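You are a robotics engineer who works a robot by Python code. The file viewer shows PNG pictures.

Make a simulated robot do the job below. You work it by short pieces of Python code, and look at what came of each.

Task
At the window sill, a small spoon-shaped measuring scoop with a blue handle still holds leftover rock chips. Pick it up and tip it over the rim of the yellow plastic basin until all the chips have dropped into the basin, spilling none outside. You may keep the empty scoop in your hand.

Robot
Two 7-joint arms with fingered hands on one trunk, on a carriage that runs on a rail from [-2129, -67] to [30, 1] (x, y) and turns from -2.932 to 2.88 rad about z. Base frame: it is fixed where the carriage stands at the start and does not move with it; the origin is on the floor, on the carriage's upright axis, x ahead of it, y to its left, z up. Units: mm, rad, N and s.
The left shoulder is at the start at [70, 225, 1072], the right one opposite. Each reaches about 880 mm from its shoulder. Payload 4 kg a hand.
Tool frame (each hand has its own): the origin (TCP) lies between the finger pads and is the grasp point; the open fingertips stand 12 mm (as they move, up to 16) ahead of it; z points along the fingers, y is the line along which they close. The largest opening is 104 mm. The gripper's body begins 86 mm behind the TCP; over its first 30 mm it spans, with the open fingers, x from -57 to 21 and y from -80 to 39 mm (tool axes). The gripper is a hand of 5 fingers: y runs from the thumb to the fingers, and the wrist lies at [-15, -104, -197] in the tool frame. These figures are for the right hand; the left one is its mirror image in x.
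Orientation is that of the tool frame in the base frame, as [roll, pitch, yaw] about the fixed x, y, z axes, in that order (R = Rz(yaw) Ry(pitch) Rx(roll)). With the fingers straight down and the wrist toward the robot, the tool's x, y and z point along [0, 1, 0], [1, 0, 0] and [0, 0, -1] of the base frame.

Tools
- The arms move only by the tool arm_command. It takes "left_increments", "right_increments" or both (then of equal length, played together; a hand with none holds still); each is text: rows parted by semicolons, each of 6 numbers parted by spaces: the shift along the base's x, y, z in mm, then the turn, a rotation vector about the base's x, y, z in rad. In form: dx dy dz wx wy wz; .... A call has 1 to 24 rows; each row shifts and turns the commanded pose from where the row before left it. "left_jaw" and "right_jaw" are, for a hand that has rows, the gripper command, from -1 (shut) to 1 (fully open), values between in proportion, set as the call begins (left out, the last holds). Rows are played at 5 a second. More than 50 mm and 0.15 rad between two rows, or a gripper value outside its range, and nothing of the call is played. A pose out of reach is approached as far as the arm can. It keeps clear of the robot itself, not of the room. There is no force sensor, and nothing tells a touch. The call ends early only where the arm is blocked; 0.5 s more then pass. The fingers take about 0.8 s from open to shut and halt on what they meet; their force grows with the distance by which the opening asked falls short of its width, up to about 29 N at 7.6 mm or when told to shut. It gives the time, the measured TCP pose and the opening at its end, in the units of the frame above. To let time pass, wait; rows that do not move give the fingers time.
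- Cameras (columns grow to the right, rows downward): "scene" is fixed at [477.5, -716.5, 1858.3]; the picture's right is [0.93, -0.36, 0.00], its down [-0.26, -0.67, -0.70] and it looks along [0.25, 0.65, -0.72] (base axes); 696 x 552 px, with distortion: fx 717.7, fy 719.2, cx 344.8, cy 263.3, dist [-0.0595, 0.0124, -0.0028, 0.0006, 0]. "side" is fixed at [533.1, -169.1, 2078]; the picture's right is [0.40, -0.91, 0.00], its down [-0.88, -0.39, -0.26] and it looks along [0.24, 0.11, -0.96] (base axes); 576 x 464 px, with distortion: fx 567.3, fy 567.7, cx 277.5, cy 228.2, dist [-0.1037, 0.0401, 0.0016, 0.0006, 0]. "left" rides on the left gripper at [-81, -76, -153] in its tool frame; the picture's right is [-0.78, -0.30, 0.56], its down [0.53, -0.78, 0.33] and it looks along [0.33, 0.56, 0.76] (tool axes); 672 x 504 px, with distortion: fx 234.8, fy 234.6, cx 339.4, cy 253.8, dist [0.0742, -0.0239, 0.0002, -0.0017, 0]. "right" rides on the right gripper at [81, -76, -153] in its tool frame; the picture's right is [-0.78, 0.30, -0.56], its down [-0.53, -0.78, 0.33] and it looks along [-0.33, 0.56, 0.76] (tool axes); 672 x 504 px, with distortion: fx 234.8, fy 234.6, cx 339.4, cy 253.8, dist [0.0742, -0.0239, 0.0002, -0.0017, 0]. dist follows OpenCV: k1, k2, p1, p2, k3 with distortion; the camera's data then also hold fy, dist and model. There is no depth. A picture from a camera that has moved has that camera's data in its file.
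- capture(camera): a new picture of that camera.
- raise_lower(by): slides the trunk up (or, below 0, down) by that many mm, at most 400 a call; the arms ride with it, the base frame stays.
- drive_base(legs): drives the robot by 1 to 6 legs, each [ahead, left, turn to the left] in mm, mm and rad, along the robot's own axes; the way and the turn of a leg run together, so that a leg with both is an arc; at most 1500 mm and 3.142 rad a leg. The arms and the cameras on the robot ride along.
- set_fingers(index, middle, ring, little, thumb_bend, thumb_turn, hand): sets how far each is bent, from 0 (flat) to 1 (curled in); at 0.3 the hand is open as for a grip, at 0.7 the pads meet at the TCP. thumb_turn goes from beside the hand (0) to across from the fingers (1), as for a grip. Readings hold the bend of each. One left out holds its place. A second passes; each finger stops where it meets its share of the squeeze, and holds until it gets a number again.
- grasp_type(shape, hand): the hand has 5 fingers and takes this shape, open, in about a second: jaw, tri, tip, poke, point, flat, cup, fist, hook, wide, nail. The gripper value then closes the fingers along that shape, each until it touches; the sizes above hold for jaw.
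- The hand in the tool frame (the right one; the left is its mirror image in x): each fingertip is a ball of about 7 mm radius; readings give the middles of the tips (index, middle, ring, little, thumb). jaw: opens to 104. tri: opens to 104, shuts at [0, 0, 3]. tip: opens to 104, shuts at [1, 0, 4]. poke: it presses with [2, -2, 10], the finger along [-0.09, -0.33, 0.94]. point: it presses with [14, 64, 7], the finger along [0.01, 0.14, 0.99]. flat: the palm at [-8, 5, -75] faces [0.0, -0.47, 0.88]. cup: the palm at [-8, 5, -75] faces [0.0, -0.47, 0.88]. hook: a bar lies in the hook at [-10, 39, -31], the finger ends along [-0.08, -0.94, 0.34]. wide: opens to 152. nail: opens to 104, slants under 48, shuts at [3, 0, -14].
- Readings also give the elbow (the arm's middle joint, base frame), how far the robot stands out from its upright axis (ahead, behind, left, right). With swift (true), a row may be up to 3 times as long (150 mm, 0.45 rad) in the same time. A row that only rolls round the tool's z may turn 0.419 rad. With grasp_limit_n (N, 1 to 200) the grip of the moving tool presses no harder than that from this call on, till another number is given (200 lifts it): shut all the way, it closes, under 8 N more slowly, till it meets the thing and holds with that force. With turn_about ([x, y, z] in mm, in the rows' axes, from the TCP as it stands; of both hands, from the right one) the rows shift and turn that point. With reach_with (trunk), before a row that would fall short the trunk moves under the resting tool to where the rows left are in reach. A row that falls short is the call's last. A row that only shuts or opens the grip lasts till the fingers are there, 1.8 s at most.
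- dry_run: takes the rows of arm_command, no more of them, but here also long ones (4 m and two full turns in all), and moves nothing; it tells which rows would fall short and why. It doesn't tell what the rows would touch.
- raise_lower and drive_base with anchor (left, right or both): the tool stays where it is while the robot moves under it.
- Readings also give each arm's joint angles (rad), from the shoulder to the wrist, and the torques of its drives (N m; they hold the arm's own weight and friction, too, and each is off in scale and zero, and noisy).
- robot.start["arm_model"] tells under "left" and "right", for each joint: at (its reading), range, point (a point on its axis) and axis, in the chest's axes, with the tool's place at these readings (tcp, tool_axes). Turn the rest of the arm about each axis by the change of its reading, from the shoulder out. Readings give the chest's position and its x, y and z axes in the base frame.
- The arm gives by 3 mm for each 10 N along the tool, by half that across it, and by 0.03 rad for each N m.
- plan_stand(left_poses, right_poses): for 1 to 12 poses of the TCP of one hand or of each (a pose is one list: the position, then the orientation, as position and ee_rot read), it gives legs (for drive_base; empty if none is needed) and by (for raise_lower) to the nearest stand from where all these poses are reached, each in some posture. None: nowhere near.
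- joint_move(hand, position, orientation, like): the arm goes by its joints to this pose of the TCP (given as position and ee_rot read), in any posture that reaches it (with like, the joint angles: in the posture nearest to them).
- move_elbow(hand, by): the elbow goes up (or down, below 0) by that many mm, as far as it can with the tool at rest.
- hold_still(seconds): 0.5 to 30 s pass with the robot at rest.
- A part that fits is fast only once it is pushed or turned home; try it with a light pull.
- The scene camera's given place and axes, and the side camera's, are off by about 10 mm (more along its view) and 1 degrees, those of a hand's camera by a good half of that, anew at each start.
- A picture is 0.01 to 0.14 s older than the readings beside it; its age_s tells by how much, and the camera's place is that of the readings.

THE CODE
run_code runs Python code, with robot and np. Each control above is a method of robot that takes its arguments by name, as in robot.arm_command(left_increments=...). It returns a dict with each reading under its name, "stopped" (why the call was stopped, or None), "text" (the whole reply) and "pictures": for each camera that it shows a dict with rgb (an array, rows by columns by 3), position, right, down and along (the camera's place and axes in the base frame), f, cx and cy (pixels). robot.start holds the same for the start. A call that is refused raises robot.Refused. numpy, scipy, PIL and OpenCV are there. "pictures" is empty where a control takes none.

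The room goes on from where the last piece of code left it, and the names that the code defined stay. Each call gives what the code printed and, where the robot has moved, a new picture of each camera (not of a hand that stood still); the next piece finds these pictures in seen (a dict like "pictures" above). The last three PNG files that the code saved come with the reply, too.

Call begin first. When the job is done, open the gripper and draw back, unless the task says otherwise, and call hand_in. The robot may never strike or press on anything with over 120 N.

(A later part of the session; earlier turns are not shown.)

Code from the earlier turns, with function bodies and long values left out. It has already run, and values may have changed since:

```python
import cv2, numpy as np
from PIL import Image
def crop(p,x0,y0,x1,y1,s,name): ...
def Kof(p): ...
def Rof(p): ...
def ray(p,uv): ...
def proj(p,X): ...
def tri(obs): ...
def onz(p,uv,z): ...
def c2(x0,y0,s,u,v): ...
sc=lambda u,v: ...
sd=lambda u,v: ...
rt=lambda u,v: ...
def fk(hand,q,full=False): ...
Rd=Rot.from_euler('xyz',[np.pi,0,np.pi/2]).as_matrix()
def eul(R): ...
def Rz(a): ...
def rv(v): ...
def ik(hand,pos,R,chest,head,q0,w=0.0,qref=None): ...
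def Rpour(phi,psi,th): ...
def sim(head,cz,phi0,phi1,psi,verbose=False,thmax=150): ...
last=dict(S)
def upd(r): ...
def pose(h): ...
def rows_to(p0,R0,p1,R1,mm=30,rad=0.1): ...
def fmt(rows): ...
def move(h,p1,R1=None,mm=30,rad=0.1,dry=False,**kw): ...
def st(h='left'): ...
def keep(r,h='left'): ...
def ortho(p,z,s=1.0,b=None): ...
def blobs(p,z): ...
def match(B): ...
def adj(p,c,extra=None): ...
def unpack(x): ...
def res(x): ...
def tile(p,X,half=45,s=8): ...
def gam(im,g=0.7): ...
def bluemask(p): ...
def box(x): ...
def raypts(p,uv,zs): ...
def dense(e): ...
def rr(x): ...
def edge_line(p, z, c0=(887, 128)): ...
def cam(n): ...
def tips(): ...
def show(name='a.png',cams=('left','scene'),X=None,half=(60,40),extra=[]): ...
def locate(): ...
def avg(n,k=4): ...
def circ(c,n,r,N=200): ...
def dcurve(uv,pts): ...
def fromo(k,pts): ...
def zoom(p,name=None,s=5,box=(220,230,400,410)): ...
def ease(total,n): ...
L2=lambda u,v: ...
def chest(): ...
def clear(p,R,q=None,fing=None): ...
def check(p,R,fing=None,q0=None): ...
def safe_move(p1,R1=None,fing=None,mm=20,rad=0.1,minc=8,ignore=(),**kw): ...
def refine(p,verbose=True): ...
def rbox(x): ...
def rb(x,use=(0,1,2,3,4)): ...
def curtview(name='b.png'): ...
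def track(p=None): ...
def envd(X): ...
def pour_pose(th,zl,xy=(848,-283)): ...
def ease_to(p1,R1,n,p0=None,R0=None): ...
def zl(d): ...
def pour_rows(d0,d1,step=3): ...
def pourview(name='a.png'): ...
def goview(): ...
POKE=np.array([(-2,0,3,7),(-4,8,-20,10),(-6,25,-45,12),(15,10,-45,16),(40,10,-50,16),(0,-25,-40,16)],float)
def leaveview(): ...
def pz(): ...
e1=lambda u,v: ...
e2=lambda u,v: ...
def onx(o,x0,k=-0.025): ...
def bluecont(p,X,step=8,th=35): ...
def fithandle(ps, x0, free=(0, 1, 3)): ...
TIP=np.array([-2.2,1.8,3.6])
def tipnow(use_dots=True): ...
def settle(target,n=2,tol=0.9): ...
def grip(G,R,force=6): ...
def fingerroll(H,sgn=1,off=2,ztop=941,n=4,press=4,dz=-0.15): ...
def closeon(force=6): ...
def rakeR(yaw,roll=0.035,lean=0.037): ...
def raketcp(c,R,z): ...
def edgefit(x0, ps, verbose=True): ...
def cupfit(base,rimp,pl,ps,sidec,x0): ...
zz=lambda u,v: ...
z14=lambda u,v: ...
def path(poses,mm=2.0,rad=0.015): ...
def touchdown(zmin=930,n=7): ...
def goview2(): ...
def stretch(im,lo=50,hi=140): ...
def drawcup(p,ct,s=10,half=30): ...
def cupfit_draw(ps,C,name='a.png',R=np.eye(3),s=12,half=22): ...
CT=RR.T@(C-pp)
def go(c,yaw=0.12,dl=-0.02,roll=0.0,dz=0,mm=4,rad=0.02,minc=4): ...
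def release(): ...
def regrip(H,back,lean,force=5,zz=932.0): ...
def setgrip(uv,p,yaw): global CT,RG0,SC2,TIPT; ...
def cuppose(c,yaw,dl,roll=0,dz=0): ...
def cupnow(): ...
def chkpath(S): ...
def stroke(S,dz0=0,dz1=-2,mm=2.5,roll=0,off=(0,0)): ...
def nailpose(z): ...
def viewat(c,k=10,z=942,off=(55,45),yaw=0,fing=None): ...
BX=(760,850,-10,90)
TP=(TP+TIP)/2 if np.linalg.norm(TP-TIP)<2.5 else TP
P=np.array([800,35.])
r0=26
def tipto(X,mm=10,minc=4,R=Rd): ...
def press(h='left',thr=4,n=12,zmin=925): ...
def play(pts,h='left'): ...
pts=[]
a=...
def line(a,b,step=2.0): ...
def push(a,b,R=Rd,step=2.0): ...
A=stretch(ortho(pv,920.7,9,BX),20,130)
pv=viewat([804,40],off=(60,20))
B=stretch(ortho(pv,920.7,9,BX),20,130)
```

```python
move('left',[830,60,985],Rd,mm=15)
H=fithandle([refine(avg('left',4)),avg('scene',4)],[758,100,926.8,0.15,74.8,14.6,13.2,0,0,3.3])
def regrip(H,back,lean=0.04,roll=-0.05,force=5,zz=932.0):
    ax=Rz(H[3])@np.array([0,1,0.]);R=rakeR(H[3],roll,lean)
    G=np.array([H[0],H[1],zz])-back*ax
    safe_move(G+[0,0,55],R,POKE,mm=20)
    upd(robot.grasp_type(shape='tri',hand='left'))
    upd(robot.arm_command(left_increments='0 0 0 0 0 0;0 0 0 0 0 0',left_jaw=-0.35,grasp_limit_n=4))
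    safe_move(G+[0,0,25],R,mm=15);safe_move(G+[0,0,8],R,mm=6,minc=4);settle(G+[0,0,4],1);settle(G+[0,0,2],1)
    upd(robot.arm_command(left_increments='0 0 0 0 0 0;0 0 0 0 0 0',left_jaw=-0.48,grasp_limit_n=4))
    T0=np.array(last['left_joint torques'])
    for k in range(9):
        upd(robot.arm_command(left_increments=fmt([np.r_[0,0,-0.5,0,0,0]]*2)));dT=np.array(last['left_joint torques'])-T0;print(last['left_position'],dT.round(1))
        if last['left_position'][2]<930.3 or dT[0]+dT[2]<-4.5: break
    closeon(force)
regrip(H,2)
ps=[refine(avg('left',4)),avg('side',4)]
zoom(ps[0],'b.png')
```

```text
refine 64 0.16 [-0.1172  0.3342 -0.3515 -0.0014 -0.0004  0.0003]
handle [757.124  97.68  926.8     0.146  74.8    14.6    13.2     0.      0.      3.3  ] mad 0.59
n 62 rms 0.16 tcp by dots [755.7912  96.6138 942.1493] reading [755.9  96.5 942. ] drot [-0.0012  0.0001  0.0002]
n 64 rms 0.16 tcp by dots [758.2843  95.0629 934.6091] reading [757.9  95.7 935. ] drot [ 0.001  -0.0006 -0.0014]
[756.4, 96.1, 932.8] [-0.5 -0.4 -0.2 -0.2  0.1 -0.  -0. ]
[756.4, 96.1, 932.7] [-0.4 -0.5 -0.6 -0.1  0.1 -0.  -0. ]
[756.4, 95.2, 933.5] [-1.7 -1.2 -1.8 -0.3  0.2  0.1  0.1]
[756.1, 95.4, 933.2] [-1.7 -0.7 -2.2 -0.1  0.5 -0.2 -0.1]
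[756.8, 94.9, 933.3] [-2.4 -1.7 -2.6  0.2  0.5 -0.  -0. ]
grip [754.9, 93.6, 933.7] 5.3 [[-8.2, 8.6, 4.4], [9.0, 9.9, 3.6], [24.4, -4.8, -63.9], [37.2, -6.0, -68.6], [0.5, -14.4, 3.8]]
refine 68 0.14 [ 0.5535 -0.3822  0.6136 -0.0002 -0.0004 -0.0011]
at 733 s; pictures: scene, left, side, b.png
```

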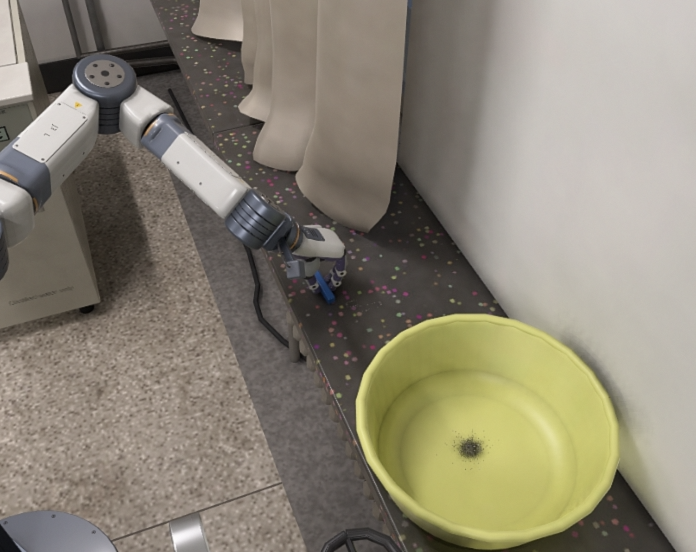

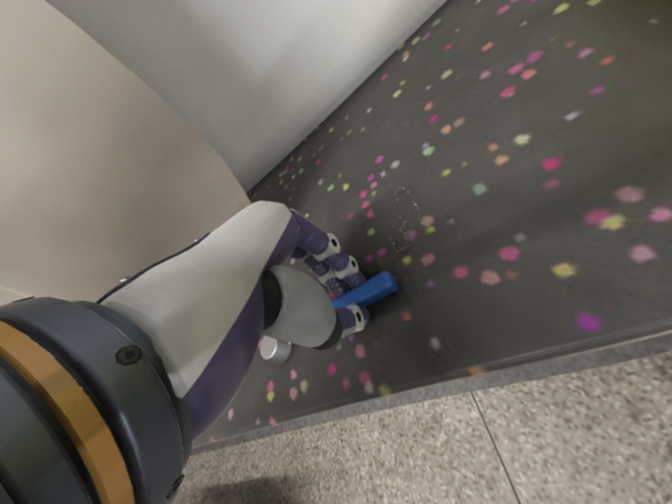

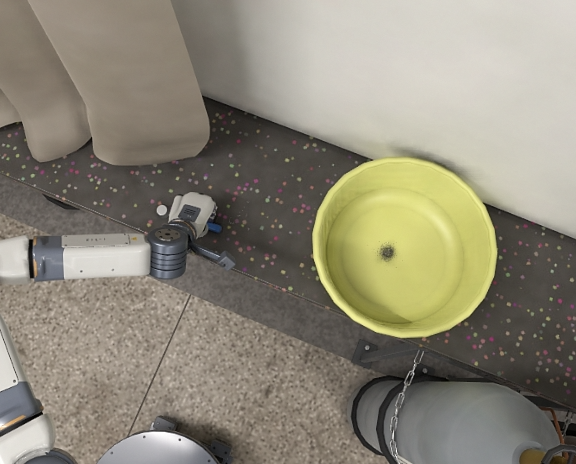

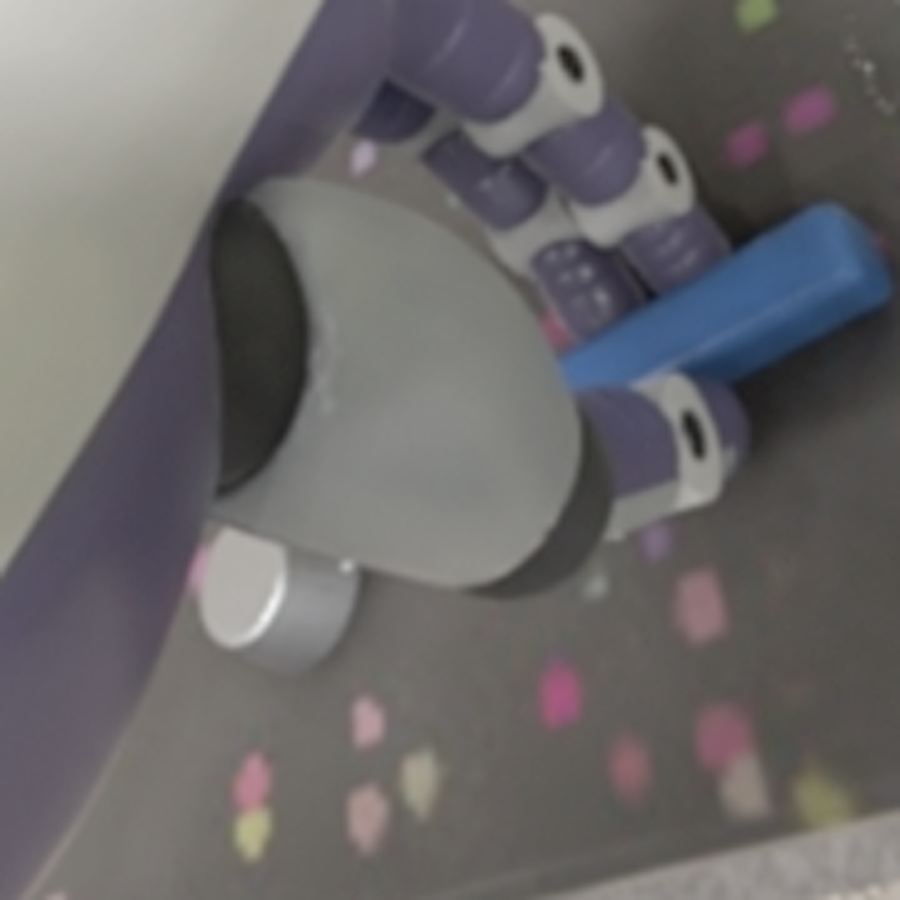

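```python
def reseat(G,R,thr=5.5,force=5,jaw=-0.45):
    upd(robot.arm_command(left_increments='0 0 0 0 0 0;0 0 0 0 0 0',left_jaw=jaw,grasp_limit_n=4))
    p0,R0=pose('left');path([(p0+[0,0,4],R0),(np.r_[G[:2],936.5],R)],mm=1.5,rad=0.015)
    t=locate();t=(t+pose('left')[0])/2;d=np.r_[G[:2]-t[:2],0]
    upd(robot.arm_command(left_increments=fmt([np.r_[d/2,0,0,0]]*2)))
    T0=np.array(last['left_joint torques'])
    for k in range(10):
        upd(robot.arm_command(left_increments=fmt([np.r_[0,0,-0.5,0,0,0]]*2)));dT=np.array(last['left_joint torques'])-T0;print(last['left_position'],dT.round(1),tips()[[0,1,4],2].round(1))
        if last['left_position'][2]<930.3 or dT[0]+dT[2]<-thr: break
    closeon(force);print(tips()[[0,1,4]].round(1))
upd(robot.arm_command(left_increments='0 0 0 0 0 0;0 0 0 0 0 0',left_jaw=-0.35,grasp_limit_n=4))
H=fithandle([refine(avg('left',4)),avg('scene',4)],H)
ax=Rz(H[3])@np.array([0,1,0.]);reseat(np.r_[H[:2],0]-2*ax,rakeR(H[3],-0.03,0.02))
ps=[refine(avg('left',4)),avg('side',4)]
zoom(ps[0],'b.png')
```

```text
refine 62 0.14 [-0.3678  0.3151 -0.3413 -0.0002  0.0003 -0.0006]
handle [754.968  96.931 926.8     0.108  74.8    14.6    13.2     0.      0.      3.3  ] mad 0.54
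n 63 rms 0.14 tcp by dots [758.4367  95.6212 932.7479] reading [757.5  95.3 932.8] drot [-0.0017  0.0001 -0.0008]
[755.2, 95.7, 933.3] [-0.4 -0.1 -0.6 -0.   0.2  0.2  0. ] [929.6 930.3 929.5]
[753.4, 96.2, 932.1] [-1.  -0.8 -1.6 -0.6  0.2  0.3  0. ] [928.4 929.1 928.7]
[753.1, 95.7, 931.9] [-0.9 -1.9 -1.4  0.4  0.2  0.2  0.1] [928.2 928.9 928.5]
[752.8, 96.1, 933.2] [-1.8 -2.  -2.5 -0.1  0.3  0.4  0.1] [929.5 930.2 929.1]
[752.6, 96.2, 933.4] [-1.1 -1.5 -2.2  0.2  0.5  0.3  0. ] [929.7 930.4 929. ]
[753.1, 96.0, 933.4] [-2.  -2.5 -3.2  0.   0.6  0.4  0. ] [929.7 930.4 929.9]
[752.4, 96.1, 933.0] [-2.4 -2.4 -4.   0.3  0.6  0.5  0.1] [929.3 930.  930. ]
grip [750.0, 93.2, 931.8] 21.0 [[-9.3, 14.2, 2.9], [9.6, 14.9, 3.0], [24.7, -4.1, -64.3], [37.5, -6.2, -69.1], [1.7, -19.9, 3.0]]
[[765.2  85.5 929.2]
 [763.8 104.4 929.4]
 [730.1  92.8 928.2]]
refine 64 0.15 [-0.43   -0.8634  0.8134 -0.0015  0.0004 -0.0007]
at 752 s; pictures: scene, left, side, b.png
```

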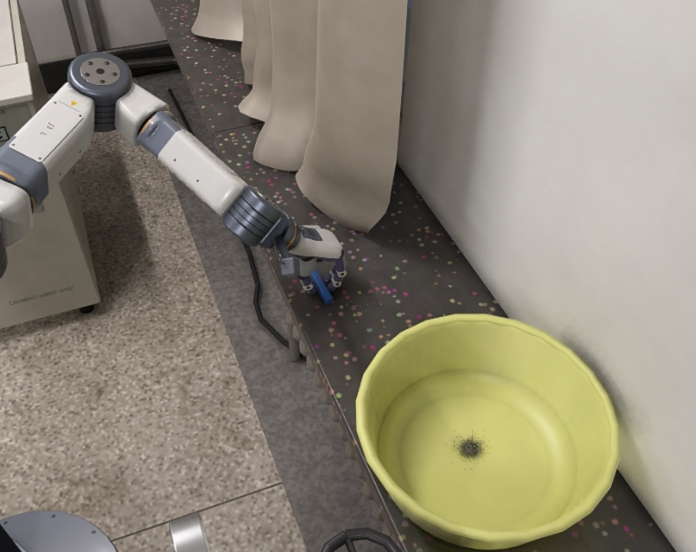

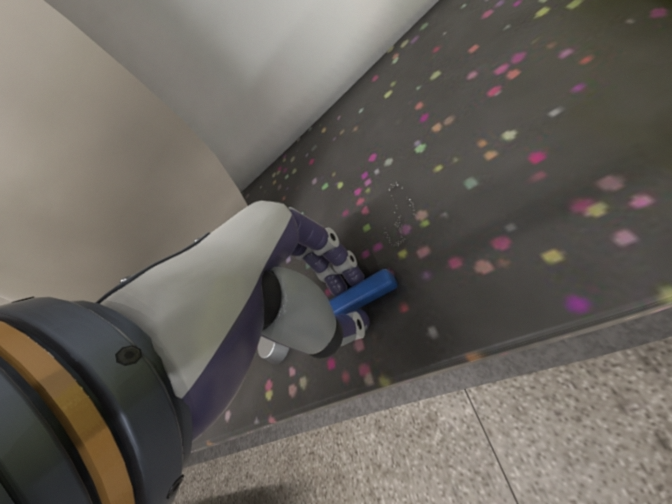

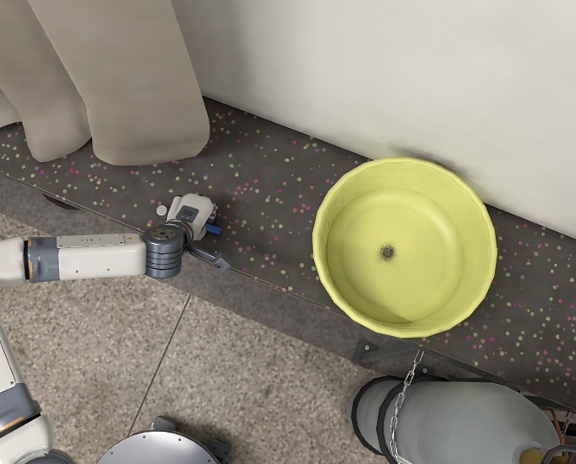

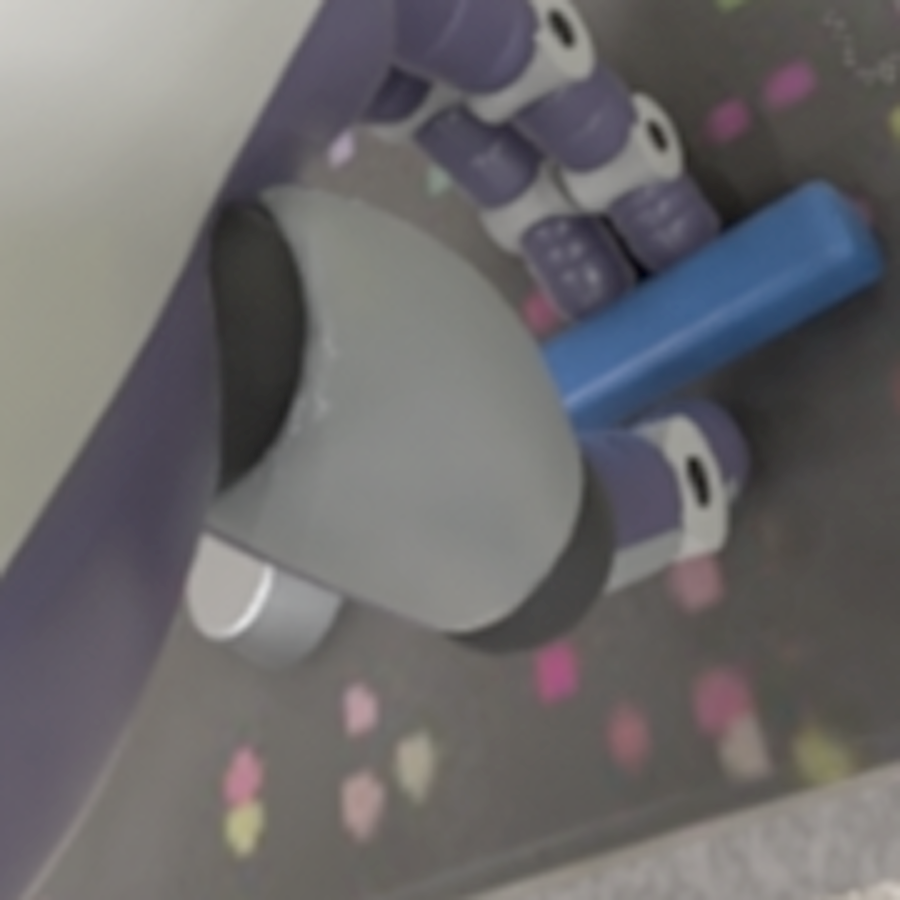

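```python
for k in range(6):
    upd(robot.arm_command(left_increments=fmt([np.r_[0.3,0.1,0.3,0,0,0]]*2+[np.zeros(6)]*3)));print(last['left_position'],last['left_grip_width'],np.round(last['left_joint torques'][:3],1),np.array(last['left_fingertips'])[[0,1,4],1])
    if last['left_grip_width']<15.5: break
upd(robot.hold_still(seconds=1));print(last['left_position'],last['left_grip_width'])
ps=[refine(avg('left',4)),avg('side',4)]
zoom(ps[0],'b.png')
```

```text
[750.3, 93.2, 931.7] 15.1 [-1.2  3.2  3.1] [ 10.2  11.7 -16.6]
[750.4, 93.2, 931.7] 14.8
refine 66 0.19 [ 0.3638  0.5706  1.0827 -0.0001  0.0001 -0.0006]
at 755 s; pictures: scene, side, b.png
```

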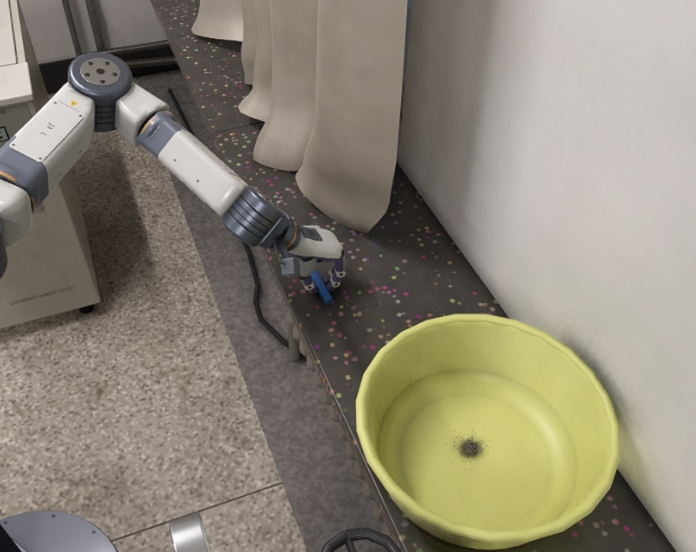

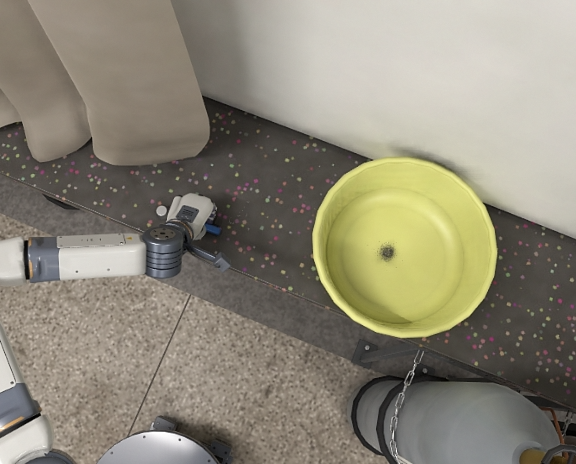

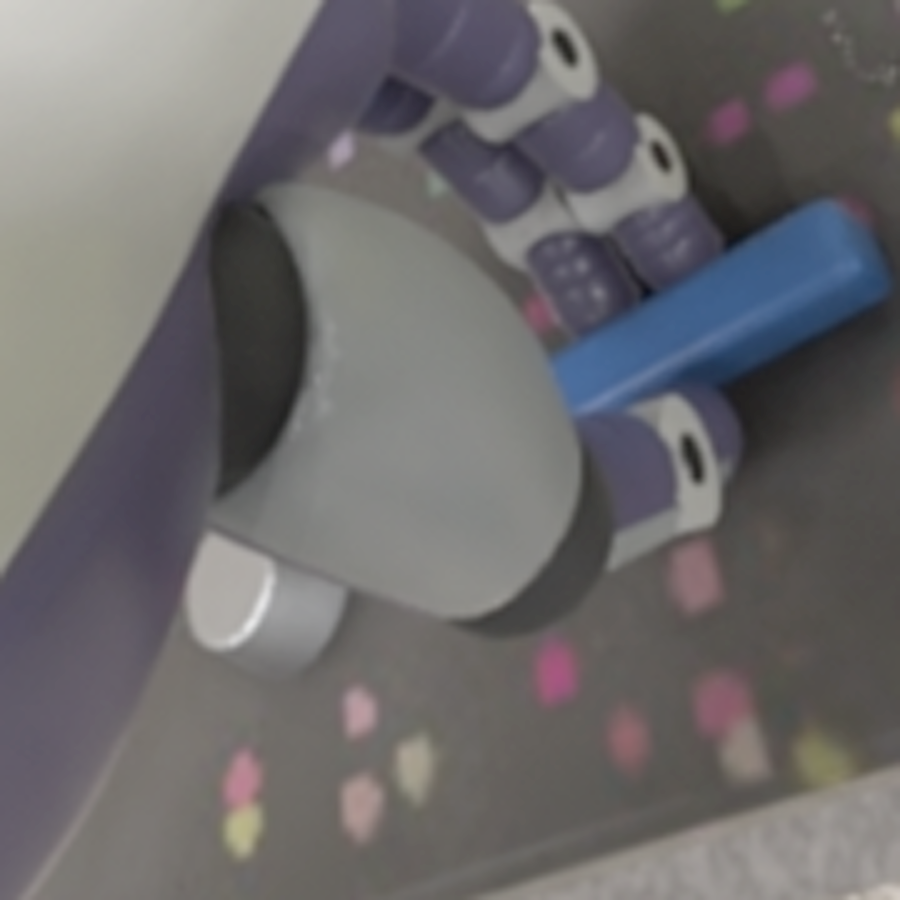

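```python
C=setgrip((220+230/5-.4,230+592/5-.4),ps[0],0.108)
yw=-np.pi/2
go(C[:2],0.108,0,0,14,mm=2.5)
go([780,120],-0.7,-0.02,0,20,mm=14,rad=0.09)
go([797,47],yw,-0.07,0,14,mm=14,rad=0.09)
a=cupnow()
go([796,47],yw,-0.07,0,7,mm=2.5);go([796,47],yw,-0.07,0,0,mm=1.5)
b=cupnow()
stroke([(782,46.5,yw,-0.08),(770,43,yw-0.2,-0.08),(755,40,yw-0.1,-0.08)],-0.5,-1.5)
c=cupnow()
Image.fromarray(np.hstack([a,b,c])).save('a.png')
```

```text
cup [739.6 189.1 920.3] CT [96.3239 -0.6895 12.8309]
cup model [796.9  47.2 937.4] tcp [701.3  47.1 954.9] w 12.0
cup model [795.8  49.1 920.6] tcp [700.3  48.7 938.4] w 12.0
cup model [756.   38.2 921. ] tcp [661.2  47.4 940.1] w 12.4
at 770 s; pictures: scene, right, left, side, a.png
```

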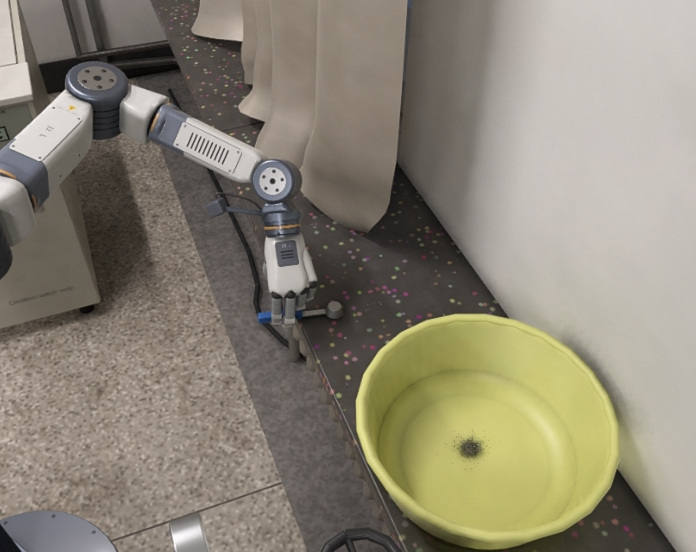

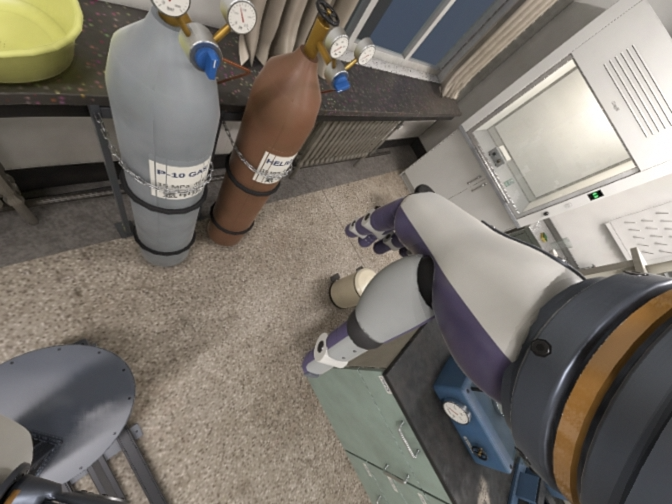

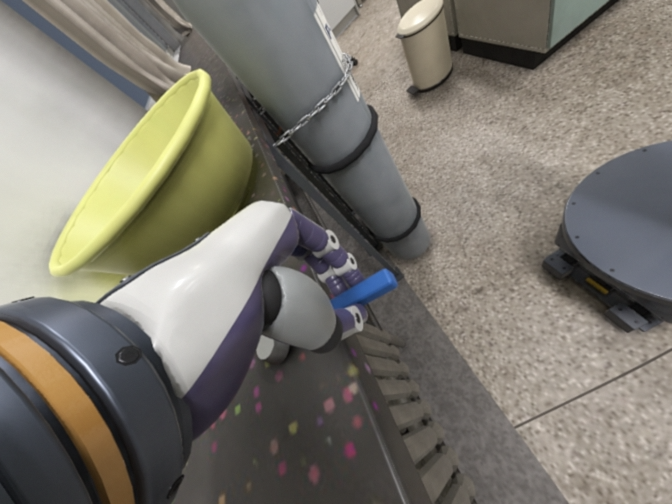

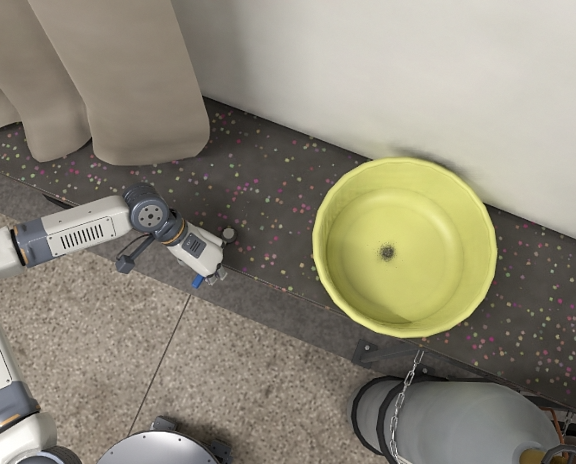

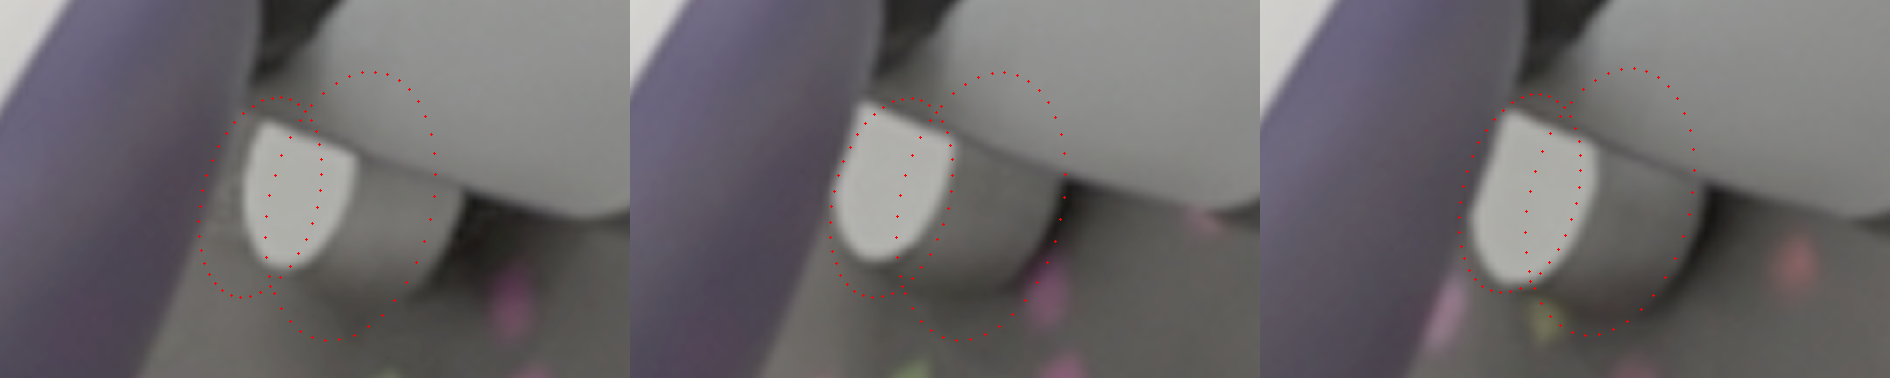

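```python
go([756,38.5],yw-0.1,-0.07,0,18,mm=2.5)
go([833,33],yw,-0.07,0,17,mm=12)
a=cupnow()
go([833,32.5],yw,-0.07,0,7,mm=2.5);go([833,32.5],yw,-0.07,0,0,mm=1.5)
b=cupnow()
stroke([(815,32,yw,-0.085),(798,32.5,yw,-0.085),(780,36.5,yw-0.15,-0.09),(760,39,yw-0.1,-0.09),(745,40,yw,-0.07)],-1,-2.5)
c=cupnow()
Image.fromarray(np.hstack([a,b,c])).save('a.png')
go([745,40],yw,-0.07,0,18,mm=2.5)
go([785,20],-1.0,-0.03,0,22,mm=12,rad=0.08)
go([815,85],-0.3,-0.0,0,20,mm=12,rad=0.08)
pv=refine(avg('left',10));Image.fromarray(stretch(ortho(pv,920.7,7,(700,850,-10,90)),20,130)).save('b.png')
```

```text
cup model [832.1  31.7 938.5] tcp [736.7  31.2 956.9] w 12.7
cup model [833.1  34.3 923.1] tcp [737.7  33.8 941.5] w 12.7
cup model [742.6  38.7 919.1] tcp [647.1  38.9 936.8] w 12.1
refine 42 0.16 [ 0.4431 -0.1248  0.3071  0.0005  0.0003  0.0001]
at 792 s; pictures: scene, left, side, a.png, b.png
```

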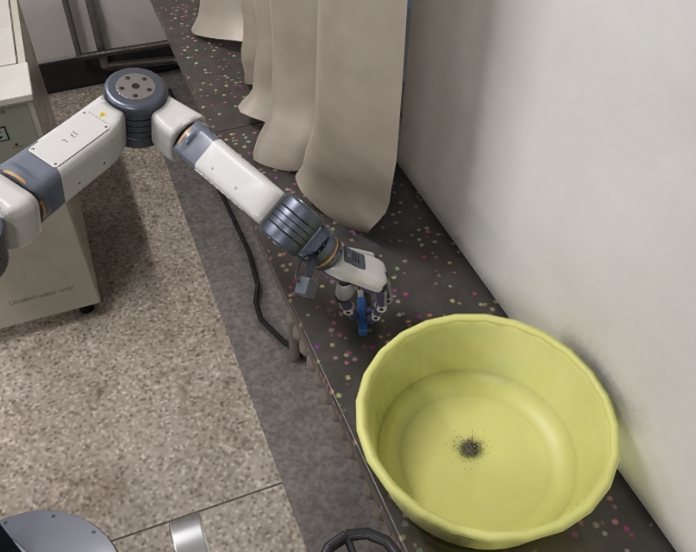

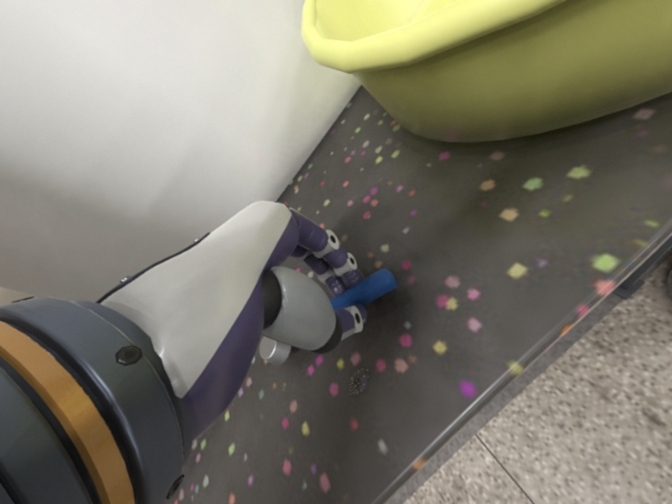

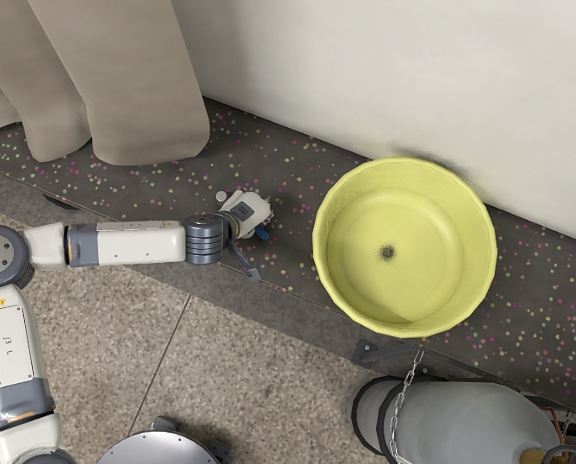

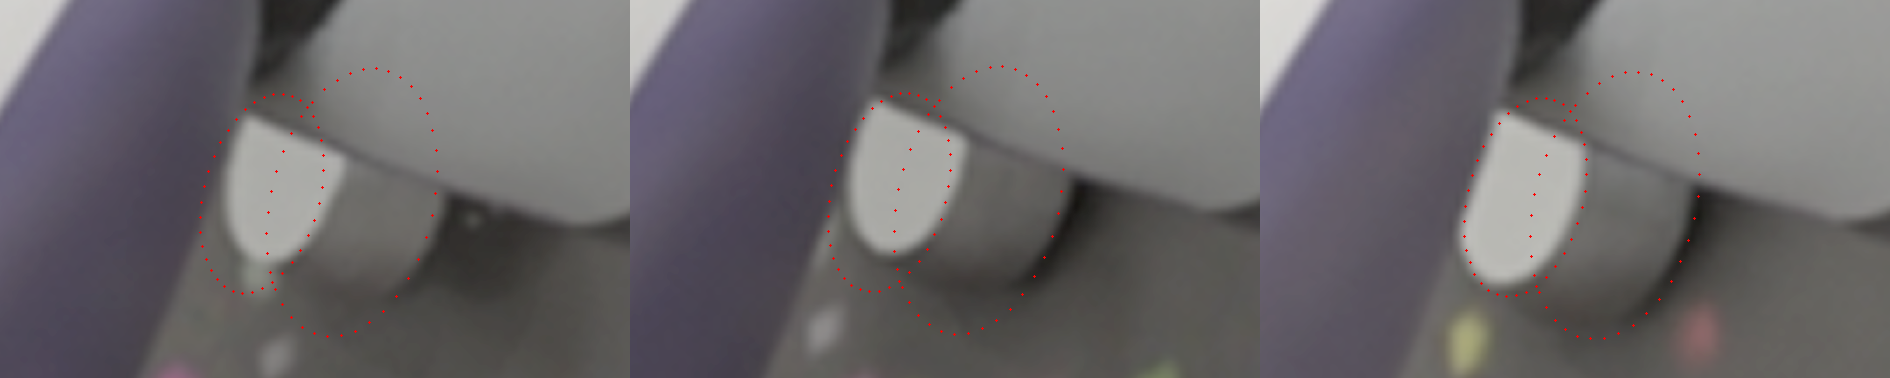

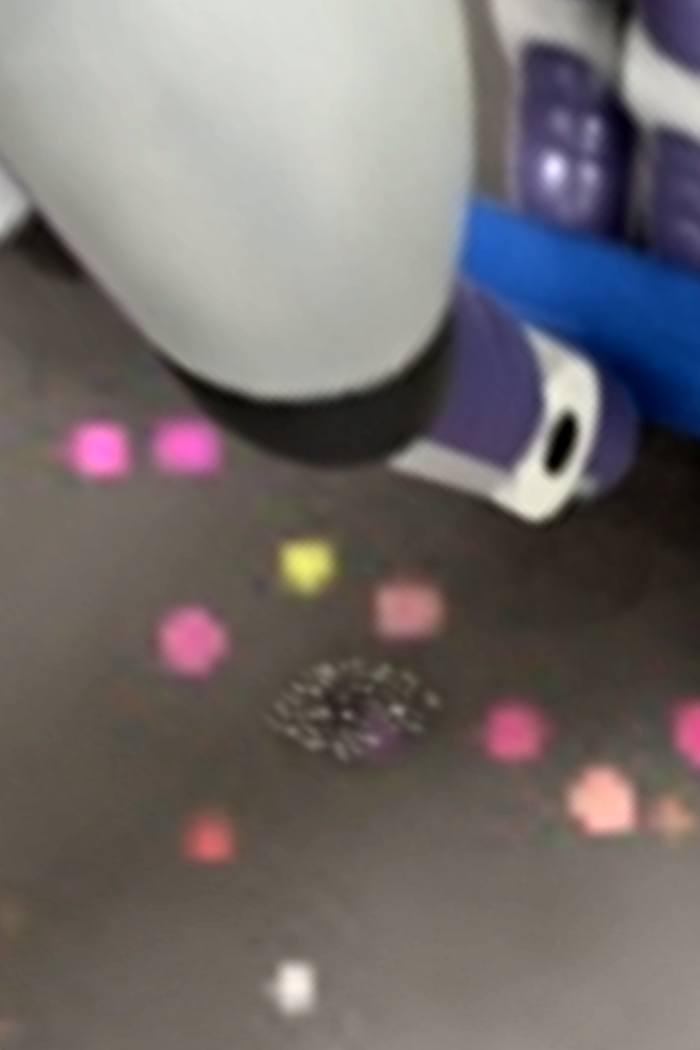

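```python
go([935,110],-0.6,0,0,12,mm=12,rad=0.08)
pv=refine(avg('left',16));Image.fromarray(stretch(ortho(pv,920.7,6.5,(700,870,-30,110)),20,130)).save('b.png')
```

```text
refine 48 0.37 [ 0.8043  0.09    0.9843  0.0016 -0.      0.0023]
at 795 s; pictures: scene, left, side, b.png
```

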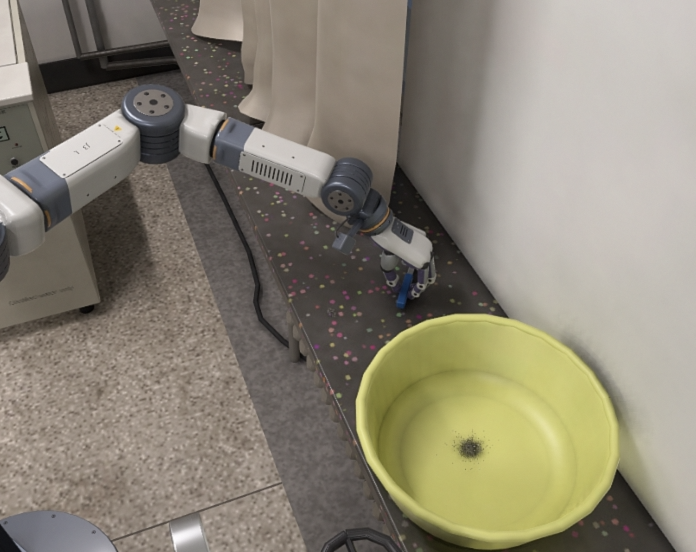

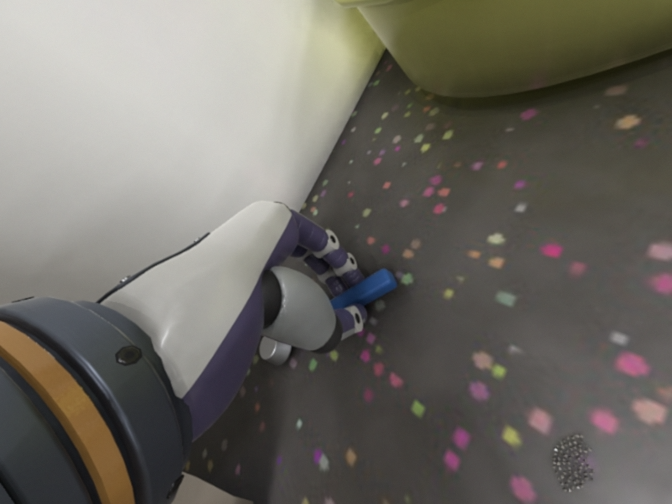

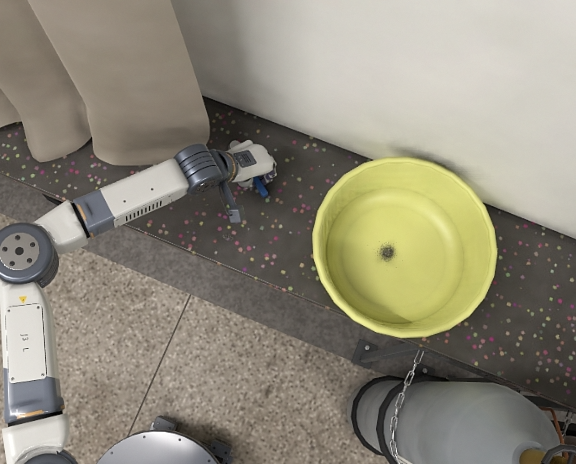

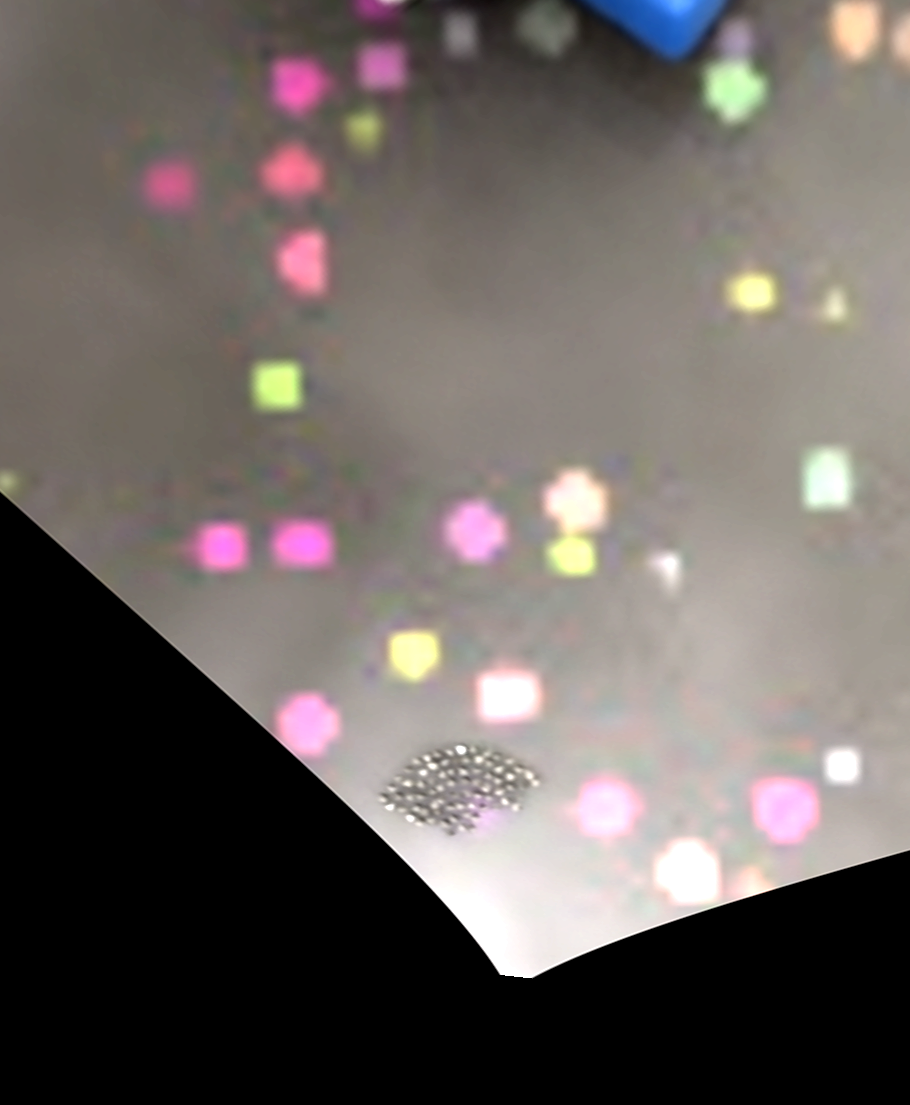

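```python
go([850,60],-1.0,-0.02,0,22,mm=14,rad=0.08)
go([749,40],yw,-0.05,0,19,mm=12,rad=0.08)
a=cupnow()
go([748.5,41],yw,-0.05,0,9,mm=2.5);b=cupnow()
Image.fromarray(np.hstack([a,b])).save('a.png')
Image.fromarray(np.hstack([gam(ortho(avg('scene',6),920.7,7,(700,800,-10,90))),gam(ortho(avg('side',6),920.7,7,(700,800,-10,90)))])).save('b.png')
```

```text
cup model [746.   38.8 938.7] tcp [650.3  39.1 955.6] w 11.5
cup model [749.9  39.4 928.8] tcp [654.1  38.7 945.1] w 11.5
at 801 s; pictures: scene, left, side, a.png, b.png
```

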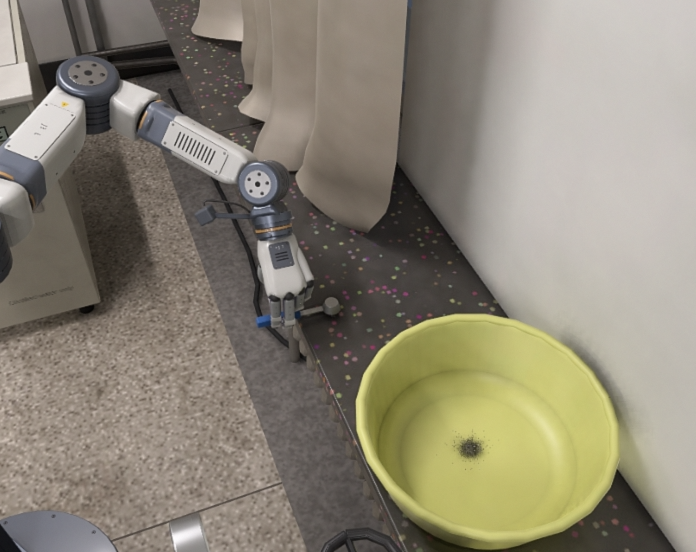

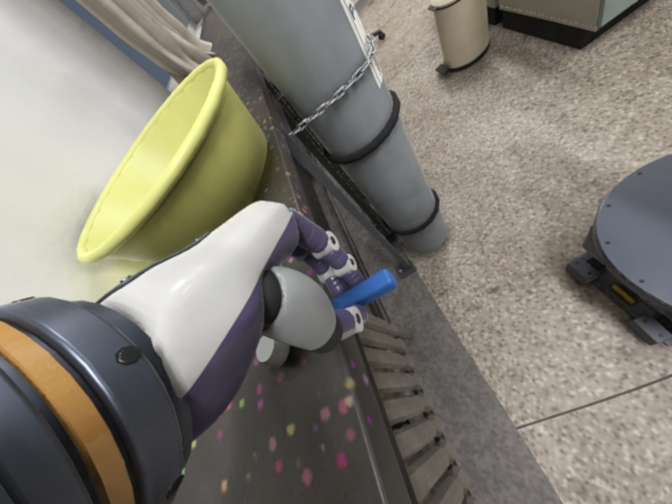

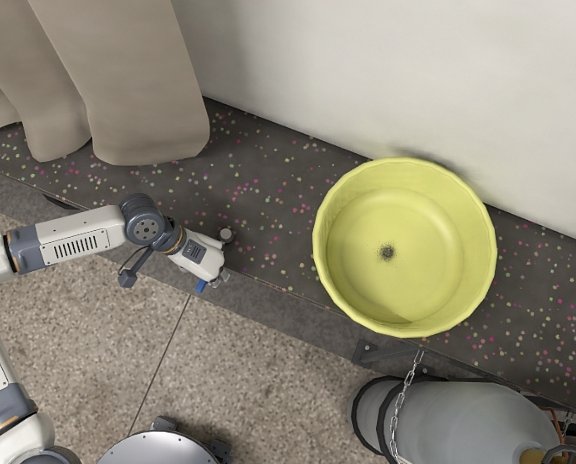

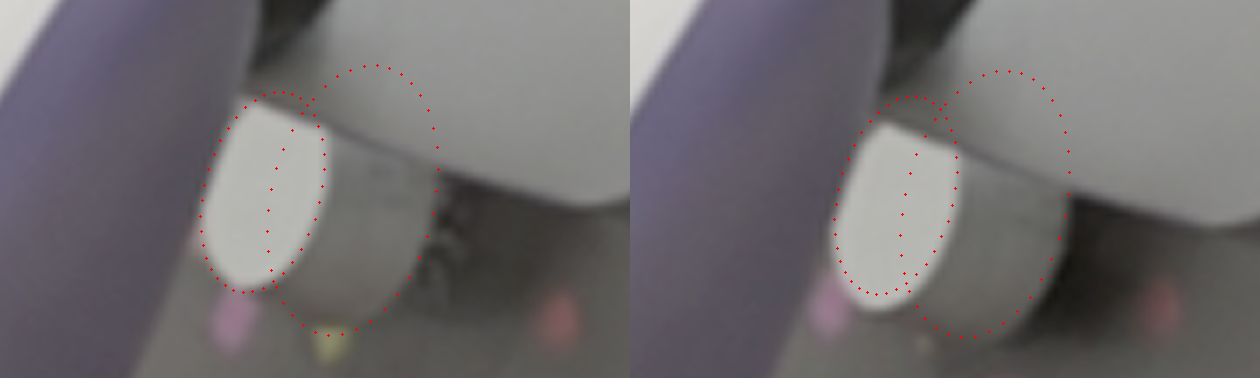

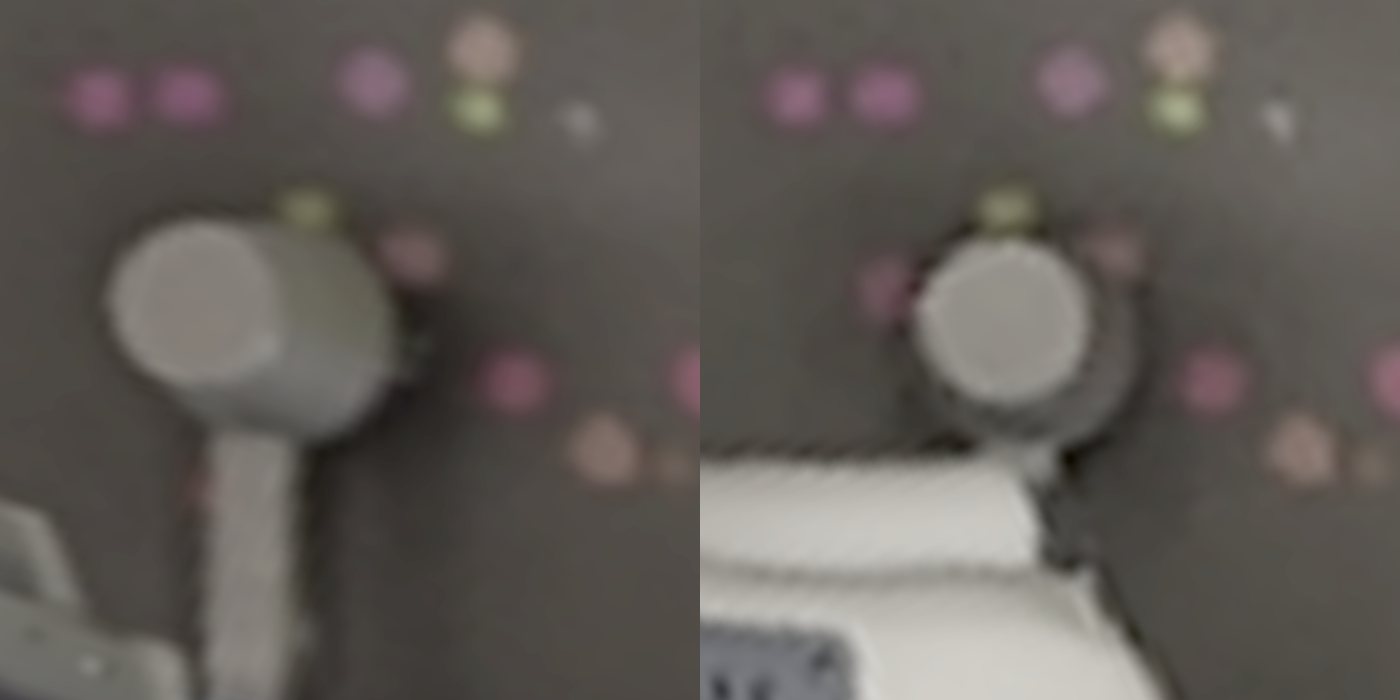

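```python
upd(robot.arm_command(left_increments=fmt([np.r_[-0.7,-1.0,-0.3,0,0,0]]*3)))
print(pose('left')[0]+pose('left')[1]@CT)
go([747,36.5],yw,-0.05,0,0,mm=1.3);a=cupnow()
stroke([(730,37,yw,-0.05),(714,37,yw,-0.05)],-1,-1.5,mm=2);b=cupnow()
Image.fromarray(np.hstack([a,b])).save('a.png')
Image.fromarray(np.hstack([gam(ortho(avg('scene',6),920.7,7,(670,770,-10,90))),gam(ortho(avg('side',6),920.7,7,(670,770,-10,90)))])).save('b.png')
```

```text
[748.3984  35.5754 928.7952]
cup model [746.4  36.2 922. ] tcp [650.6  35.7 938.3] w 9.8
cup model [714.8  39.1 917. ] tcp [619.   38.6 933.3] w 9.7
at 809 s; pictures: scene, left, side, a.png, b.png
```

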